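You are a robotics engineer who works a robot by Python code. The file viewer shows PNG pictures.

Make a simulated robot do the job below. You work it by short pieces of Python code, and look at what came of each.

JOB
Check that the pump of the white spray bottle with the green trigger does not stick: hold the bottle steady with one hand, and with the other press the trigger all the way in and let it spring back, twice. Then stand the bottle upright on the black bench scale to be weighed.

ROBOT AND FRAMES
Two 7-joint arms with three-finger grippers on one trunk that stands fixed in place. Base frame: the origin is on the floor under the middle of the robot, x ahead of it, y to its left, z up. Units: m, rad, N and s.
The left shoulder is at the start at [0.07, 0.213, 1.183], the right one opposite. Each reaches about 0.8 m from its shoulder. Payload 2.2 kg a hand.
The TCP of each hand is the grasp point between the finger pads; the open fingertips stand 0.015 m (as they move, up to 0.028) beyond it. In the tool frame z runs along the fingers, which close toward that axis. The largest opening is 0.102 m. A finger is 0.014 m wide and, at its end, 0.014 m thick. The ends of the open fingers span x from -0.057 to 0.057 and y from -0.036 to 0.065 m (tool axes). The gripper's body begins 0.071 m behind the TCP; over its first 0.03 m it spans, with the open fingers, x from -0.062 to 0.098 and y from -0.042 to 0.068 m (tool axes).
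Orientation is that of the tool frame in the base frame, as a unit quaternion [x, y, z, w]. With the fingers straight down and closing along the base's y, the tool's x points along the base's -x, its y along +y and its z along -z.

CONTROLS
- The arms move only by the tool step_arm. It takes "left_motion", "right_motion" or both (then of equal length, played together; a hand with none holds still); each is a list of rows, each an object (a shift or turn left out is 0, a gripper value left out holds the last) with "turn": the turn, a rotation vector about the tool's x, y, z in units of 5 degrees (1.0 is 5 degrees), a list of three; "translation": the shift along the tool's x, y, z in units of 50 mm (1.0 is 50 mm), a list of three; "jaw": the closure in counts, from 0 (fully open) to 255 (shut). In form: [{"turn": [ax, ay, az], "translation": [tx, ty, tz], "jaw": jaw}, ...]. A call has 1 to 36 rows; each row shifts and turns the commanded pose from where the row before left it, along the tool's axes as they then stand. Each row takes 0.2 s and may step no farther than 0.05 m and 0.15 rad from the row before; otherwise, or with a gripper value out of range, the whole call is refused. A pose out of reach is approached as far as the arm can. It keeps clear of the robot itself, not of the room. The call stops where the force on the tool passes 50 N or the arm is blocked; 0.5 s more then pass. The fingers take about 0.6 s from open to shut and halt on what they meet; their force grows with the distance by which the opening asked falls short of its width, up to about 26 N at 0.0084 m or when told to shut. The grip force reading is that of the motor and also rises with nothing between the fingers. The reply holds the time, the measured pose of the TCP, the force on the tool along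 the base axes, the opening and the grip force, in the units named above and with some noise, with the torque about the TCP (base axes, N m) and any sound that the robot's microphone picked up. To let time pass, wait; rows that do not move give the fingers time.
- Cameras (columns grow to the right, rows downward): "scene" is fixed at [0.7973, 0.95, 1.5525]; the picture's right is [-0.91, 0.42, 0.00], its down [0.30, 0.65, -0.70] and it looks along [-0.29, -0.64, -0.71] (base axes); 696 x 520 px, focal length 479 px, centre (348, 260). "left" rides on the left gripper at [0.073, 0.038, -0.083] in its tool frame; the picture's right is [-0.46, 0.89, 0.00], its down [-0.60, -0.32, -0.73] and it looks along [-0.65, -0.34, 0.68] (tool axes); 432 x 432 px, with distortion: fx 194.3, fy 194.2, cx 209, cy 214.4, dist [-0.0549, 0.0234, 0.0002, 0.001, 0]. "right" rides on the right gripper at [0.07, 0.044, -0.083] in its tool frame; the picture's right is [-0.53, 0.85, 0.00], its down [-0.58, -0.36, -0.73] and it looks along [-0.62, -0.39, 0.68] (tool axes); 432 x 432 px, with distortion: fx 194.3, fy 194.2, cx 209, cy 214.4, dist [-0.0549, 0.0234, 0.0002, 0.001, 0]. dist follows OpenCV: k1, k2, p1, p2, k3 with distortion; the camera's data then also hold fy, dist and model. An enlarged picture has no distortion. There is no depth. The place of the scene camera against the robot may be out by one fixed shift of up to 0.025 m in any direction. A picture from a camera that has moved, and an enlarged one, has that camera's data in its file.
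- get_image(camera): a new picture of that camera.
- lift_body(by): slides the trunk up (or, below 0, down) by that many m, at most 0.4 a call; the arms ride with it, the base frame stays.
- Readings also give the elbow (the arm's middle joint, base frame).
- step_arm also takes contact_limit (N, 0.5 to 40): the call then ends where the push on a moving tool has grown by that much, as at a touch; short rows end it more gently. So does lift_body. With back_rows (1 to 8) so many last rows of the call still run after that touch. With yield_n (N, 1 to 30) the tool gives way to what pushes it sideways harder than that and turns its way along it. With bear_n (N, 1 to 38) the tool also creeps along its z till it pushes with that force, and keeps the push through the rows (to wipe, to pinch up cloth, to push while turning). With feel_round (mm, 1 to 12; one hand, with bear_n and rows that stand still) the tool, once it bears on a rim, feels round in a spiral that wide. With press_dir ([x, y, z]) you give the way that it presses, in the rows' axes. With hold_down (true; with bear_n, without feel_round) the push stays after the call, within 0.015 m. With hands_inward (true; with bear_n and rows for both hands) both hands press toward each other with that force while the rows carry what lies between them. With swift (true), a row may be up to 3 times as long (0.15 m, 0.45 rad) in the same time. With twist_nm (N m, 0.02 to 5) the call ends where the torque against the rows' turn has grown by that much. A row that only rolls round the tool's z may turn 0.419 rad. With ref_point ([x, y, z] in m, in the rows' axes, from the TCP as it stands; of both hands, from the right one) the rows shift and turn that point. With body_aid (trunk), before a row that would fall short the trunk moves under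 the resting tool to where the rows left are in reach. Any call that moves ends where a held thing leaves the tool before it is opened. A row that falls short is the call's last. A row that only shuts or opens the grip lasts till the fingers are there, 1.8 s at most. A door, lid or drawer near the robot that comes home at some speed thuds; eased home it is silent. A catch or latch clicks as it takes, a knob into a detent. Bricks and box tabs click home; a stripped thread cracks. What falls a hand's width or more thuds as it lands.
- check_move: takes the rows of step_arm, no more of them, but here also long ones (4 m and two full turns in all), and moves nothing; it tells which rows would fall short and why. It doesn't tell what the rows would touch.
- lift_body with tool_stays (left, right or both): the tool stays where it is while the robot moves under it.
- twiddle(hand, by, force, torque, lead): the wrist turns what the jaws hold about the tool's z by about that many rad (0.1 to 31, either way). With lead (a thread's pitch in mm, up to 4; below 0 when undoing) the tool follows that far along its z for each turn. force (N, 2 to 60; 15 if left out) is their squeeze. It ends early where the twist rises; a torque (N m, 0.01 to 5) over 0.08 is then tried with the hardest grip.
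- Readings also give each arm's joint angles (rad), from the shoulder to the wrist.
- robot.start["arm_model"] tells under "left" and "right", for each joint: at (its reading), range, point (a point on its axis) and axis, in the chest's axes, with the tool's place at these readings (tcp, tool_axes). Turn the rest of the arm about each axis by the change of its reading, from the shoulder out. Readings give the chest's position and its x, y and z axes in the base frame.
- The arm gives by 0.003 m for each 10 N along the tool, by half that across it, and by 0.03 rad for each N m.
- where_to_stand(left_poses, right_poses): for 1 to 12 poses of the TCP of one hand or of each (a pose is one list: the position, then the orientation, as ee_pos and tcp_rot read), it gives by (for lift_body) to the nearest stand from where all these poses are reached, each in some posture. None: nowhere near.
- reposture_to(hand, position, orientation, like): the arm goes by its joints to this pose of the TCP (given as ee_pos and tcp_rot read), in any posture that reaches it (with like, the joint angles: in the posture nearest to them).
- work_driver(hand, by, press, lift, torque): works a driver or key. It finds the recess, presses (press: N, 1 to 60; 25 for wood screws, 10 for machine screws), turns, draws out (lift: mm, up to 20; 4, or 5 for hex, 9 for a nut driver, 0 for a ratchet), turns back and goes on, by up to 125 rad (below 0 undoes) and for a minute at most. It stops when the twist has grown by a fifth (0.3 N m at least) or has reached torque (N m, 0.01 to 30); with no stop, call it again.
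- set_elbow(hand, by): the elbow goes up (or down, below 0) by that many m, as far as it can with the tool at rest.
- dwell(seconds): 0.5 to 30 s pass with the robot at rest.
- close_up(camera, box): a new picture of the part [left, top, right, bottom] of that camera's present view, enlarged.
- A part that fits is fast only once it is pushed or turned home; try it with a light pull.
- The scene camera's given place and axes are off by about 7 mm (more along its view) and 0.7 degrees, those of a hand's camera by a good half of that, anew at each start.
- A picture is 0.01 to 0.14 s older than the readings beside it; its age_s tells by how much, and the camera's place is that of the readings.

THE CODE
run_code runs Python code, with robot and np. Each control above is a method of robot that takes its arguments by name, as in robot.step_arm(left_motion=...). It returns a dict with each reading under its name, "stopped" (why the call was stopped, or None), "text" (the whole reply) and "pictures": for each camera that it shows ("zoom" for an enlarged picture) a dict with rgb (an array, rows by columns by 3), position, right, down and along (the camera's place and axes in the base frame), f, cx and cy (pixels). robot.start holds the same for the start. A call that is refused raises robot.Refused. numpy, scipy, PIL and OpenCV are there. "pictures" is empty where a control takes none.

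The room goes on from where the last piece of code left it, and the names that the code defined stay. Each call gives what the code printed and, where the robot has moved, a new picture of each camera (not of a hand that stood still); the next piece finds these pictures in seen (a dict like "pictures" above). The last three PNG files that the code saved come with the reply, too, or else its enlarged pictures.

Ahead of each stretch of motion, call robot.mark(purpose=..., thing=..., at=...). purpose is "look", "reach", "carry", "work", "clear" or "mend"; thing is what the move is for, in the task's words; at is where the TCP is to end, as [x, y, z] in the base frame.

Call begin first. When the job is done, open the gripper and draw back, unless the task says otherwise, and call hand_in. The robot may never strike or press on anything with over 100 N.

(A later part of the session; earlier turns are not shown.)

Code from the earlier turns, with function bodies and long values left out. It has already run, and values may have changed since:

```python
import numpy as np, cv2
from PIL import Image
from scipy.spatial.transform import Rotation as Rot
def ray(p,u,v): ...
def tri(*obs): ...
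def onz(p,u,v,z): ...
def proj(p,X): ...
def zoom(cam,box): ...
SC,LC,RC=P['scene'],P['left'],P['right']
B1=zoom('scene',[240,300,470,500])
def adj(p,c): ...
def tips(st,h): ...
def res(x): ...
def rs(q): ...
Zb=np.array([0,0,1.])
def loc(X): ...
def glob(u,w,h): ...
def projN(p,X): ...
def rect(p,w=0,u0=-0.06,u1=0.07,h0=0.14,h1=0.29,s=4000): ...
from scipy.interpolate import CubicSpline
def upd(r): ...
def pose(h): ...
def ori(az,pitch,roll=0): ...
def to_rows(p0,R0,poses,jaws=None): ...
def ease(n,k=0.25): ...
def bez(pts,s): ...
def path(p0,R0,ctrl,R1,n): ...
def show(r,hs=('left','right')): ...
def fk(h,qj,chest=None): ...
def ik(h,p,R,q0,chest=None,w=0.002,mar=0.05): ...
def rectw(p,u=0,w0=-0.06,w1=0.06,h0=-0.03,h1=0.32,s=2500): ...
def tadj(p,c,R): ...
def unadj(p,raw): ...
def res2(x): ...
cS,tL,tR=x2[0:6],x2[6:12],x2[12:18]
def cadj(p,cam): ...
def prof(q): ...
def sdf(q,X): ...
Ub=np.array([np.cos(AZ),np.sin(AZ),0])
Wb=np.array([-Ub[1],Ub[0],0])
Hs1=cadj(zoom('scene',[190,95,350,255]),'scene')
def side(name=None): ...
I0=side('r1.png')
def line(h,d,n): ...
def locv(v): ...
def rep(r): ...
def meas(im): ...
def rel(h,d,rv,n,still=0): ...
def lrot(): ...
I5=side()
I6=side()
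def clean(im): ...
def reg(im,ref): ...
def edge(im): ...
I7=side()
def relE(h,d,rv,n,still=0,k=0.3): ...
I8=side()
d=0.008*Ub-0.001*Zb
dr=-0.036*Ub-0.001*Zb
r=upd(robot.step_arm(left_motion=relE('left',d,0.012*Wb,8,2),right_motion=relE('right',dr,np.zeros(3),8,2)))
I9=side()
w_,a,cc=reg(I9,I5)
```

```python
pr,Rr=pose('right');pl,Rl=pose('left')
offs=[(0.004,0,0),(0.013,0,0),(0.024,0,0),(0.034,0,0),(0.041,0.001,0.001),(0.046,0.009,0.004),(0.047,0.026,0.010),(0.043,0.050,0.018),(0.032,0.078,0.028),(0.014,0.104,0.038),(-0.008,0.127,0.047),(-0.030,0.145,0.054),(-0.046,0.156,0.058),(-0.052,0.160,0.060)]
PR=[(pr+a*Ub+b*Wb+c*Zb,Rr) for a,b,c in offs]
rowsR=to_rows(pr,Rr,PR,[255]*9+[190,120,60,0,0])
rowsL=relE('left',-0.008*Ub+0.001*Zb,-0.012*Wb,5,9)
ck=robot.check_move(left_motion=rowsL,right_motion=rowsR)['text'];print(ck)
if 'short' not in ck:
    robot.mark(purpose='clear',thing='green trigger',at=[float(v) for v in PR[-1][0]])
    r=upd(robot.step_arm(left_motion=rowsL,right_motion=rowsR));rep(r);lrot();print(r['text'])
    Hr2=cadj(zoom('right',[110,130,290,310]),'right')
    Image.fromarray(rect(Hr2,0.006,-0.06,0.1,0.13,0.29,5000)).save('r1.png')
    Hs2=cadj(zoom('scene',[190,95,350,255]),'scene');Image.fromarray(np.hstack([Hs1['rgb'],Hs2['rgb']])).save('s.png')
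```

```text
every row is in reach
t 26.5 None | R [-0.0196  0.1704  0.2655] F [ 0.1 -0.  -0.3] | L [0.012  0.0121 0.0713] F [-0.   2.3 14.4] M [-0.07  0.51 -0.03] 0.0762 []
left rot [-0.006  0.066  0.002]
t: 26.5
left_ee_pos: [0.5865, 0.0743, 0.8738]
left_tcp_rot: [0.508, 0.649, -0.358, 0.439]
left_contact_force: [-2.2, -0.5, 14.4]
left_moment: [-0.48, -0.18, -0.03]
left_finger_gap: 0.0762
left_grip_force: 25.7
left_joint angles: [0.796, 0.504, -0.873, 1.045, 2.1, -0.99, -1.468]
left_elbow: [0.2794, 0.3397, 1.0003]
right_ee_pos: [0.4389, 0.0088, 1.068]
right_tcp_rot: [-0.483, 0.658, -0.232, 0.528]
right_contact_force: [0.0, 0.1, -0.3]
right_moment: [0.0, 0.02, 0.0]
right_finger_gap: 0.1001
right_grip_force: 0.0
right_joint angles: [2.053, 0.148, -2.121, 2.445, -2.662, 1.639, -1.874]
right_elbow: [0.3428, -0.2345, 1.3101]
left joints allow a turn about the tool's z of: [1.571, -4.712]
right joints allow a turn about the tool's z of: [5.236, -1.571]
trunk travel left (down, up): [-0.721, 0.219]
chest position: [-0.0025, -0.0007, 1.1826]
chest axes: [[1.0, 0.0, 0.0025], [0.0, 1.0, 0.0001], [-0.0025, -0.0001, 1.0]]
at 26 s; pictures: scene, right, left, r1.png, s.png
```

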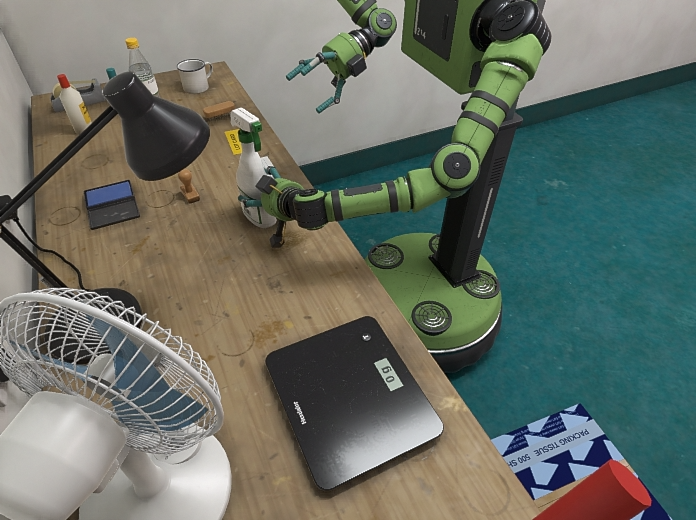

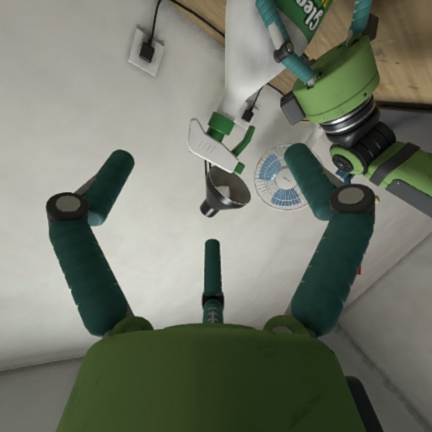

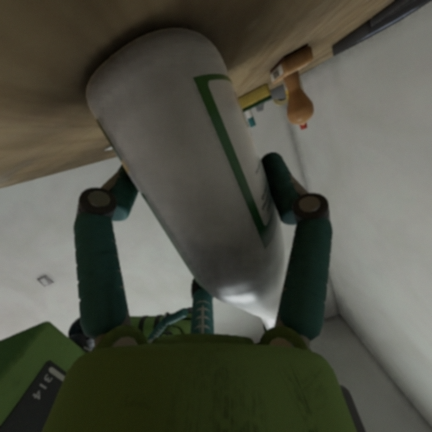

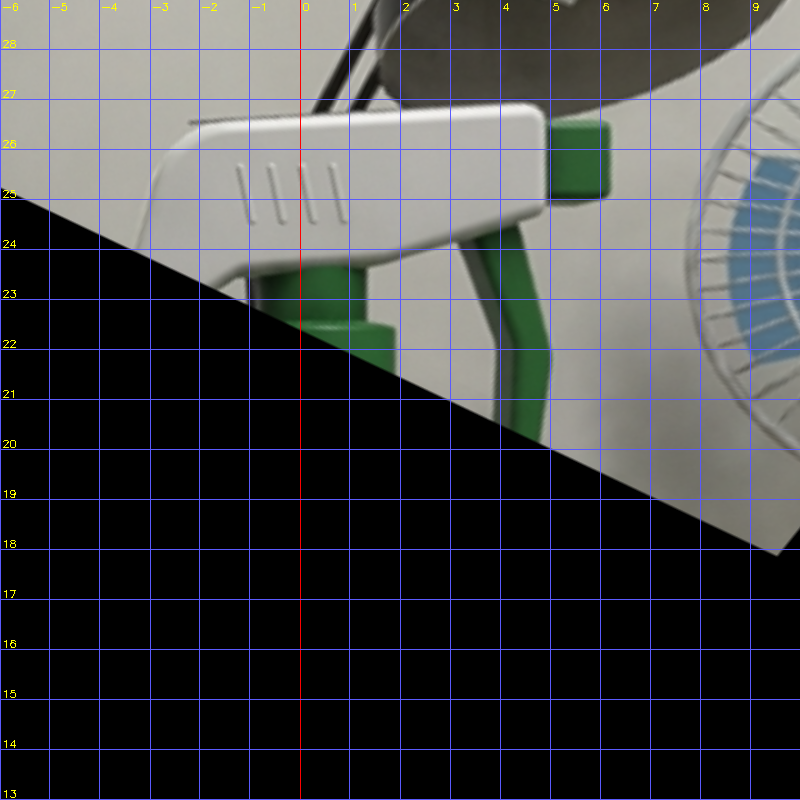

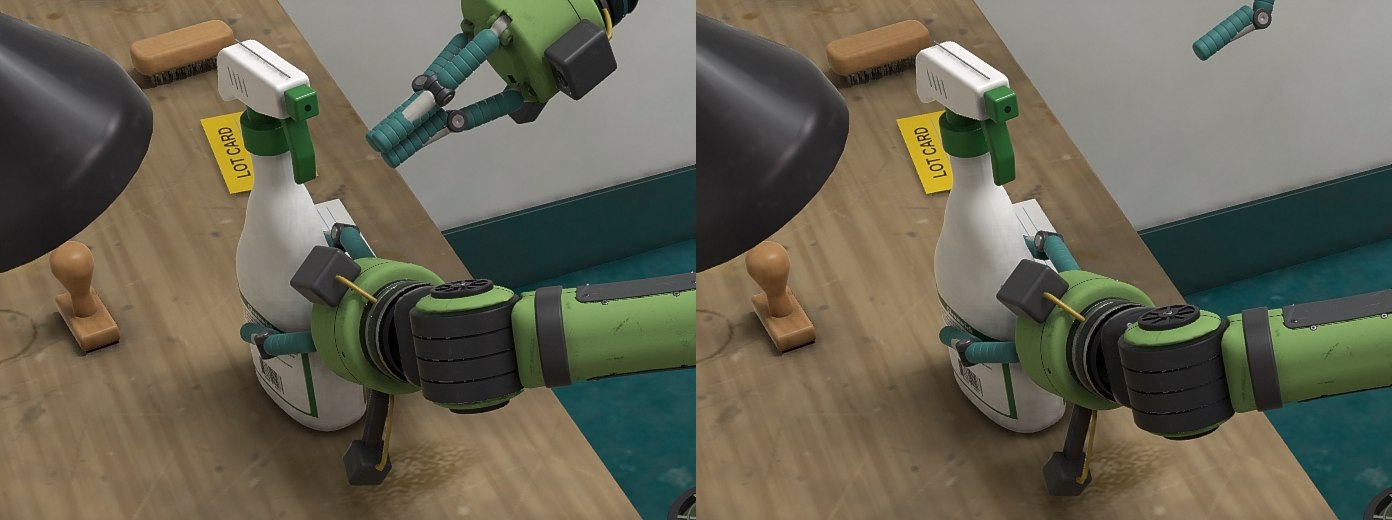

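```python
aB1=adj(B1,cS);ZS=0.8178
cs=np.array([onz(aB1,*uv,ZS) for uv in [(108,148),(397,33),(589,342),(258,503)]]);print(cs,cs.mean(0))
SCc=cs.mean(0)+[0.005,0,0]
pm,Rm=pose('left')
pc=pm-0.011*Zb;Rc=Rot.from_rotvec(-0.033*Wb+0.004*Ub)*Rm   # commanded pose under the brace
Rup=Rot.from_rotvec(0.006*Wb+0.002*Ub)*Rm
Dz=Rot.from_rotvec([0,0,np.radians(82)])
Rs=Dz*Rup;ps=SCc+Dz.apply(0.010*Ub+0.012*Wb)+[0,0,0.0715]
pov=ps+[0,0,0.014];print(ps)
way=np.array([pc,pm+[0,0.001,0.012],pm+[-0.002,0.02,0.040],pm+[-0.008,0.09,0.056],[0.578,0.32,0.934],pov+[-0.018,-0.09,0.026],pov+[-0.002,-0.016,0.014],pov])
sk=np.r_[0,np.cumsum(np.linalg.norm(np.diff(way,axis=0),axis=1))];sp=CubicSpline(sk/sk[-1],way,bc_type='natural')
n=24;PL=[]
for i,s in enumerate(ease(n,0.35)):
    f=np.clip((s-0.05)/0.9,0,1);f=0.5*f+0.5*f*f*(3-2*f)
    g=min(1,(i+1)/3)
    R=Rot.from_rotvec([0,0,np.radians(82)*f])*Rot.from_rotvec((Rup*Rc.inv()).as_rotvec()*g)*Rc
    PL.append((sp(s),R))
print(np.array([p for p,_ in PL]).round(3))
rowsL=to_rows(pc,Rc,PL)
print(max(np.linalg.norm(r['translation']) for r in rowsL)*0.05,max(np.linalg.norm(r['turn']) for r in rowsL)*np.radians(5))
ck=robot.check_move(left_motion=to_rows(pc,Rc,PL+[(ps-[0,0,0.006],Rs),(ps-0.07*Rs.apply([0,0,1]),Rs),(ps-0.14*Rs.apply([0,0,1]),Rs)]))['text'];print(ck)
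```

```text
[[0.7213 0.4546 0.8178]
 [0.4985 0.4521 0.8178]
 [0.5043 0.71   0.8178]
 [0.7206 0.7079 0.8178]] [0.6112 0.5811 0.8178]
[0.6072 0.5684 0.8893]
[[0.587 0.074 0.866]
 [0.587 0.074 0.874]
 [0.586 0.076 0.888]
 [0.586 0.084 0.904]
 [0.584 0.102 0.919]
 [0.581 0.126 0.927]
 [0.579 0.155 0.929]
 [0.577 0.186 0.931]
 [0.577 0.217 0.932]
 [0.577 0.247 0.933]
 [0.577 0.277 0.934]
 [0.578 0.306 0.934]
 [0.578 0.336 0.934]
 [0.579 0.366 0.933]
 [0.58  0.395 0.931]
 [0.582 0.426 0.93 ]
 [0.585 0.456 0.929]
 [0.591 0.485 0.929]
 [0.596 0.512 0.929]
 [0.602 0.533 0.926]
 [0.605 0.55  0.919]
 [0.606 0.56  0.911]
 [0.607 0.566 0.905]
 [0.607 0.568 0.903]]
0.03106465667164031 0.11064057806501702
every row is in reach
at 26 s; pictures: scene
```

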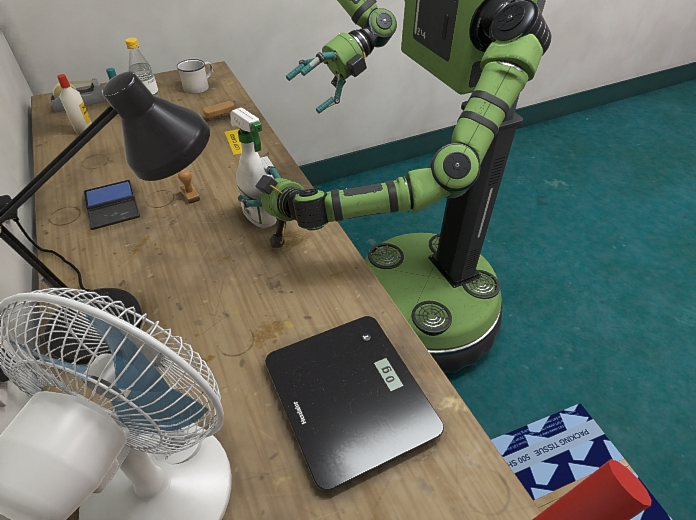

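```python
Lref=robot.get_image(camera='left')['pictures']['left']['rgb']
robot.mark(purpose='carry',thing='white spray bottle',at=[float(v) for v in ps])
r=upd(robot.step_arm(left_motion=rowsL));print(r['text'])
print(pose('left')[0]-pov,(pose('left')[1]*Rs.inv()).as_rotvec())
Lnow=robot.get_image(camera='left')['pictures']['left']['rgb']
Image.fromarray(np.clip(np.hstack([Lref,Lnow])*1.6,0,255).astype(np.uint8)).save('l.png')
K1=cadj(zoom('scene',[220,240,500,500]),'scene');Image.fromarray(K1['rgb']).save('s.png')
```

```text
t: 32.0
left_ee_pos: [0.6062, 0.5687, 0.9016]
left_tcp_rot: [-0.044, 0.823, 0.015, 0.567]
left_contact_force: [0.7, -0.5, -7.8]
left_moment: [-0.09, 0.06, -0.01]
left_finger_gap: 0.0762
left_grip_force: 25.5
left_joint angles: [0.466, 1.155, -0.677, 1.138, 2.178, -0.099, -0.883]
left_elbow: [0.1513, 0.482, 1.0689]
right_ee_pos: [0.4426, 0.0103, 1.0674]
right_tcp_rot: [-0.484, 0.66, -0.231, 0.526]
right_contact_force: [-0.2, -0.3, -0.3]
right_moment: [0.0, -0.01, 0.02]
right_finger_gap: 0.1001
right_grip_force: 0.1
right_joint angles: [2.054, 0.152, -2.119, 2.443, -2.658, 1.634, -1.878]
right_elbow: [0.3423, -0.2367, 1.3107]
left joints allow a turn about the tool's z of: [2.443, -4.363]
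trunk travel left (down, up): [-0.721, 0.219]
chest position: [0.0022, 0.0012, 1.1831]
chest axes: [[1.0, 0.0, -0.0012], [0.0, 1.0, -0.0012], [0.0012, 0.0012, 1.0]]
[-0.001   0.0003 -0.0017] [-0.0049  0.0044 -0.0006]
at 32 s; pictures: scene, right, left, l.png, s.png
```

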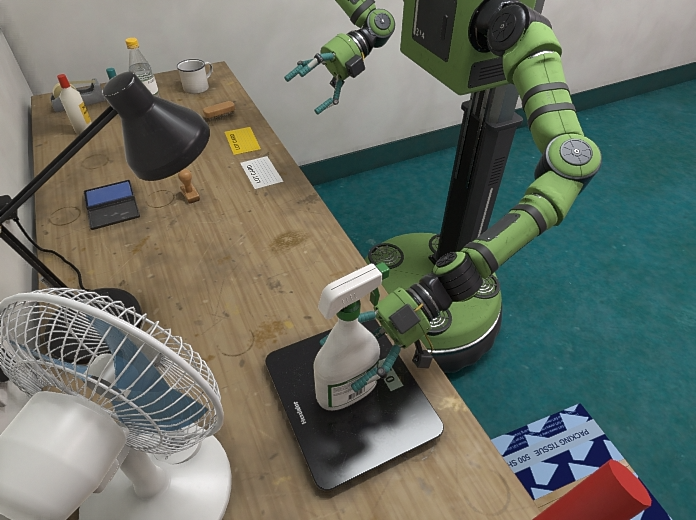

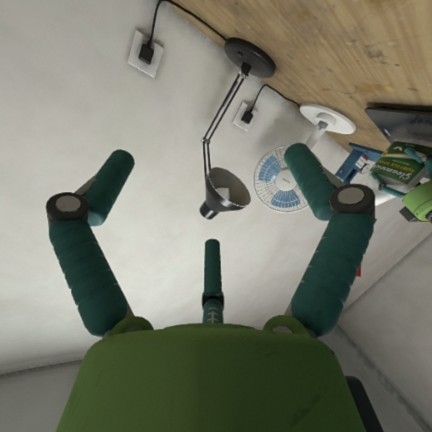

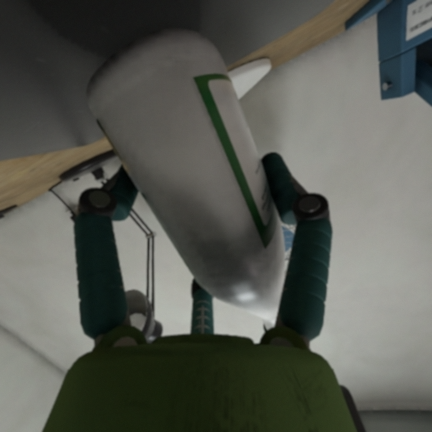

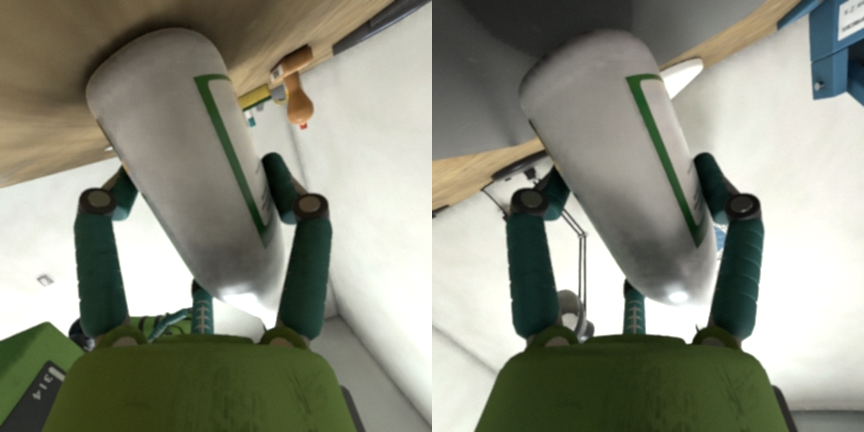

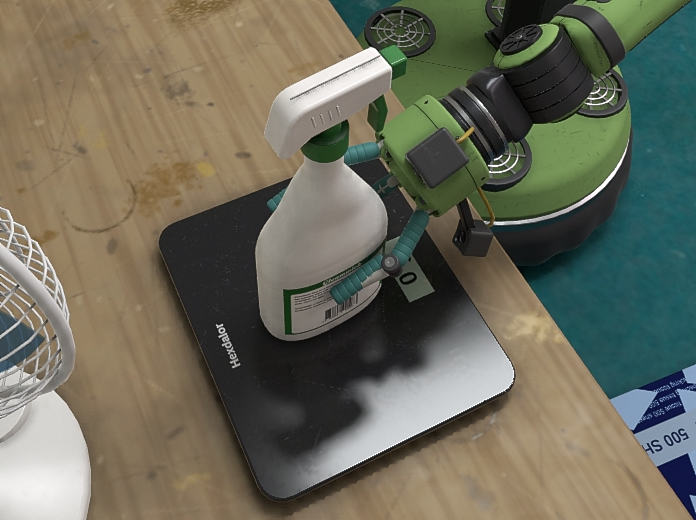

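```python
robot.mark(purpose='carry',thing='white spray bottle',at=[float(v) for v in ps])
r=upd(robot.step_arm(left_motion=rel('left',[0,0,-0.019],[0.004,-0.008,0],7),contact_limit=6));print(r['text'])
K1=cadj(zoom('scene',[290,330,440,442]),'scene');Image.fromarray(K1['rgb']).save('s.png')
```

```text
t: 34.0
left_ee_pos: [0.608, 0.57, 0.8922]
left_tcp_rot: [-0.041, 0.821, 0.02, 0.57]
left_contact_force: [0.5, 0.5, -2.0]
left_moment: [-0.05, 0.16, -0.04]
left_finger_gap: 0.0762
left_grip_force: 25.5
left_joint angles: [0.421, 1.096, -0.574, 1.096, 2.159, -0.129, -0.955]
left_elbow: [0.1553, 0.4739, 1.0531]
right_ee_pos: [0.4412, 0.0085, 1.0677]
right_tcp_rot: [-0.485, 0.659, -0.231, 0.526]
right_contact_force: [-0.5, -0.2, -0.1]
right_moment: [-0.01, 0.0, 0.07]
right_finger_gap: 0.1001
right_grip_force: 0.0
right_joint angles: [2.054, 0.15, -2.119, 2.443, -2.66, 1.635, -1.878]
right_elbow: [0.3442, -0.2364, 1.3117]
left joints allow a turn about the tool's z of: [2.269, -4.538]
trunk travel left (down, up): [-0.721, 0.219]
chest position: [-0.0005, -0.0005, 1.1837]
chest axes: [[1.0, 0.0, -0.0005], [0.0, 1.0, -0.0004], [0.0005, 0.0004, 1.0]]
stopped in row 7 (left hand): the force on the tool changed by as much as was asked; the commanded pose now lies on the row's line, as far along as the tool got
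at 34 s; pictures: scene, left, s.png
```

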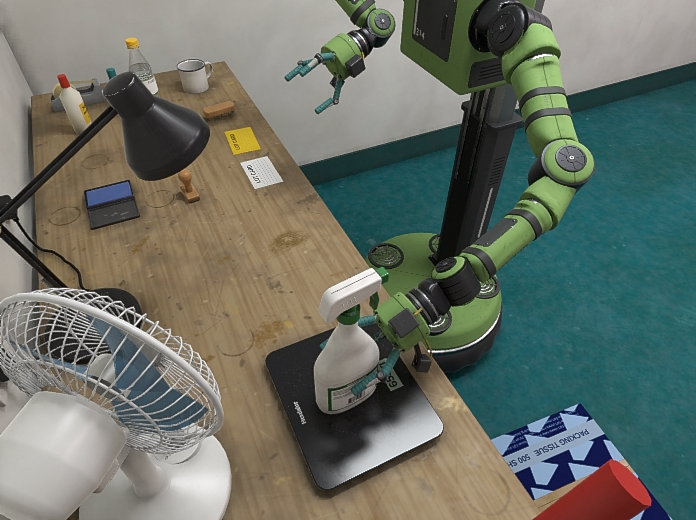

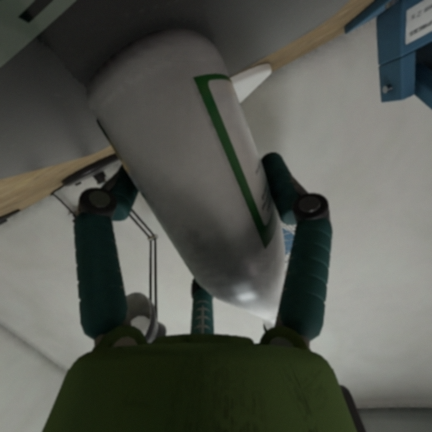

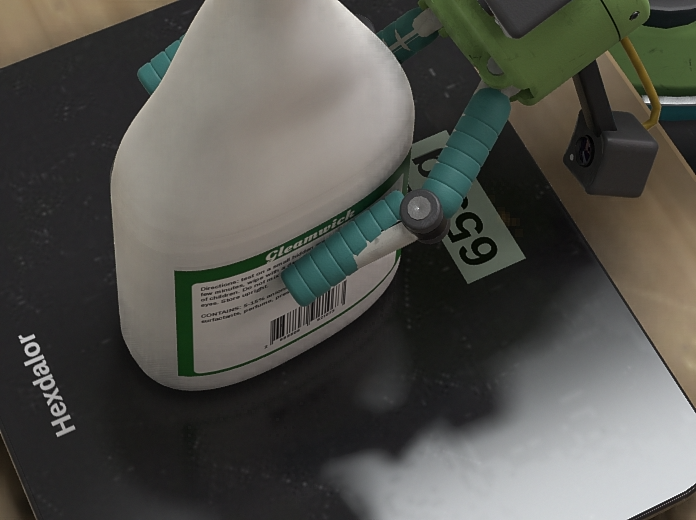

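```python
pl,Rl=pose('left');yt=Rl.apply([0,1,0]);zt=Rl.apply([0,0,1])
p1=pl-0.001*Zb;p2=p1-0.002*yt;pe=p2-0.16*zt+[0,-0.01,0.01]
PL=[(p1,Rl),(p1-0.001*yt,Rl),(p2,Rl),(p2,Rl)]+path(p2,Rl,[p2-0.06*zt,p2-0.12*zt,pe],Rl,9)
rowsL=to_rows(pl,Rl,PL,[50,10]+[0]*11)
ck=robot.check_move(left_motion=rowsL)['text'];print(ck)
if 'short' not in ck:
    robot.mark(purpose='clear',thing='white spray bottle',at=[float(v) for v in pe])
    r=upd(robot.step_arm(left_motion=rowsL));print(r['text'])
    K2=cadj(zoom('scene',[220,240,500,500]),'scene');Image.fromarray(K2['rgb']).save('s.png')
    now=robot.get_image(camera='scene')['pictures']['scene']['rgb']
    Image.fromarray(np.clip(np.abs(now.astype(int)-SC['rgb'])*3,0,255).astype(np.uint8)).save('d.png')
```

```text
every row is in reach
t: 37.9
left_ee_pos: [0.4589, 0.5449, 0.9554]
left_tcp_rot: [-0.041, 0.818, 0.018, 0.573]
left_contact_force: [1.1, 0.4, 0.6]
left_moment: [-0.03, 0.01, -0.01]
left_finger_gap: 0.0996
left_grip_force: 0.2
left_joint angles: [-1.18, 1.222, 0.787, 1.836, 2.796, 0.091, -1.422]
left_elbow: [0.0004, 0.505, 1.1315]
right_ee_pos: [0.4407, 0.0081, 1.0682]
right_tcp_rot: [-0.484, 0.659, -0.232, 0.526]
right_contact_force: [0.3, 0.4, -0.3]
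right_moment: [0.02, 0.01, 0.02]
right_finger_gap: 0.1001
right_grip_force: 0.1
right_joint angles: [2.054, 0.152, -2.119, 2.443, -2.658, 1.635, -1.878]
right_elbow: [0.3442, -0.2364, 1.3117]
left joints allow a turn about the tool's z of: [0.0, 0.0]
trunk travel left (down, up): [-0.721, 0.219]
chest position: [-0.001, -0.001, 1.1837]
chest axes: [[1.0, 0.0, 0.0], [0.0, 1.0, 0.0], [0.0, 0.0, 1.0]]
at 38 s; pictures: scene, left, s.png, d.png
```

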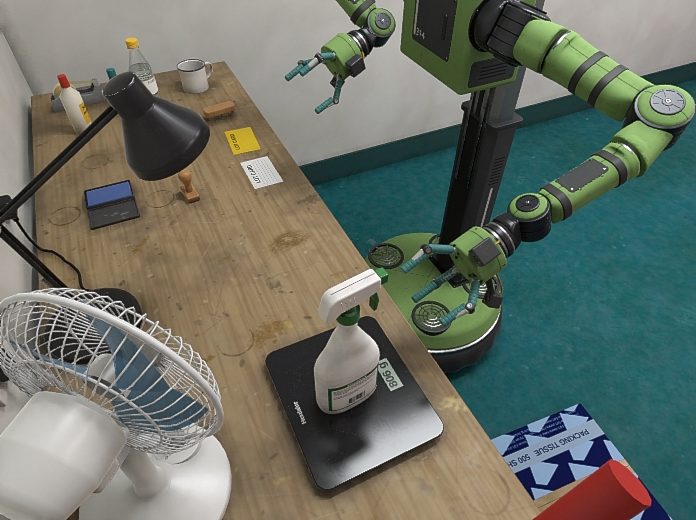

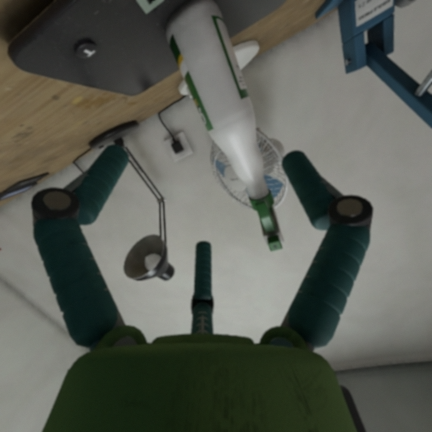

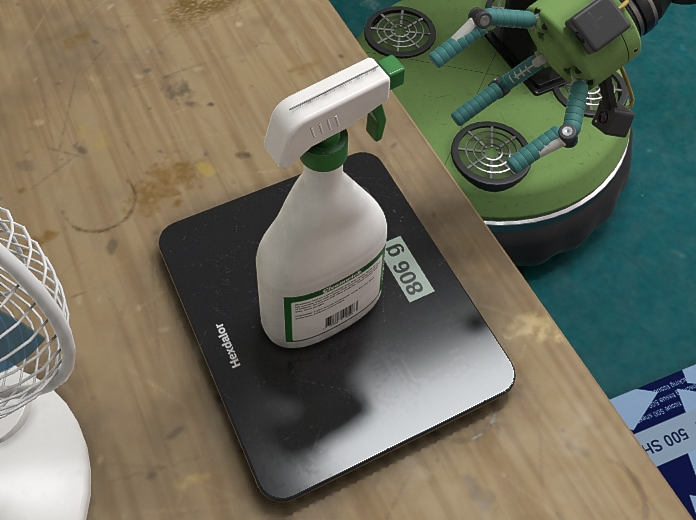

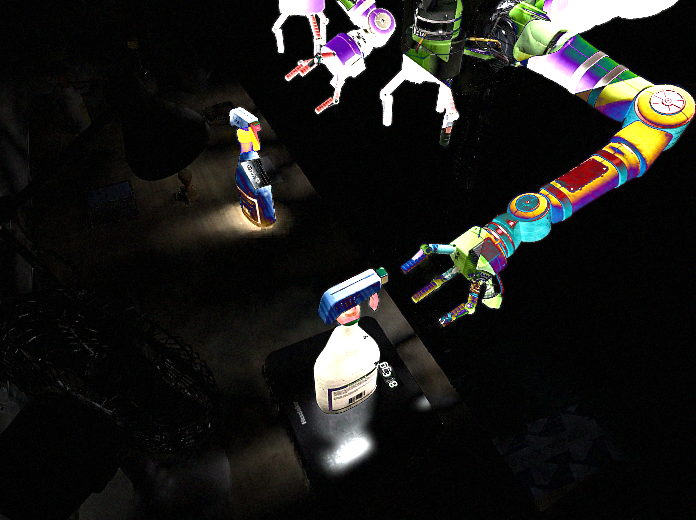

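Request:
hand_in()

```text
Handed in.
```

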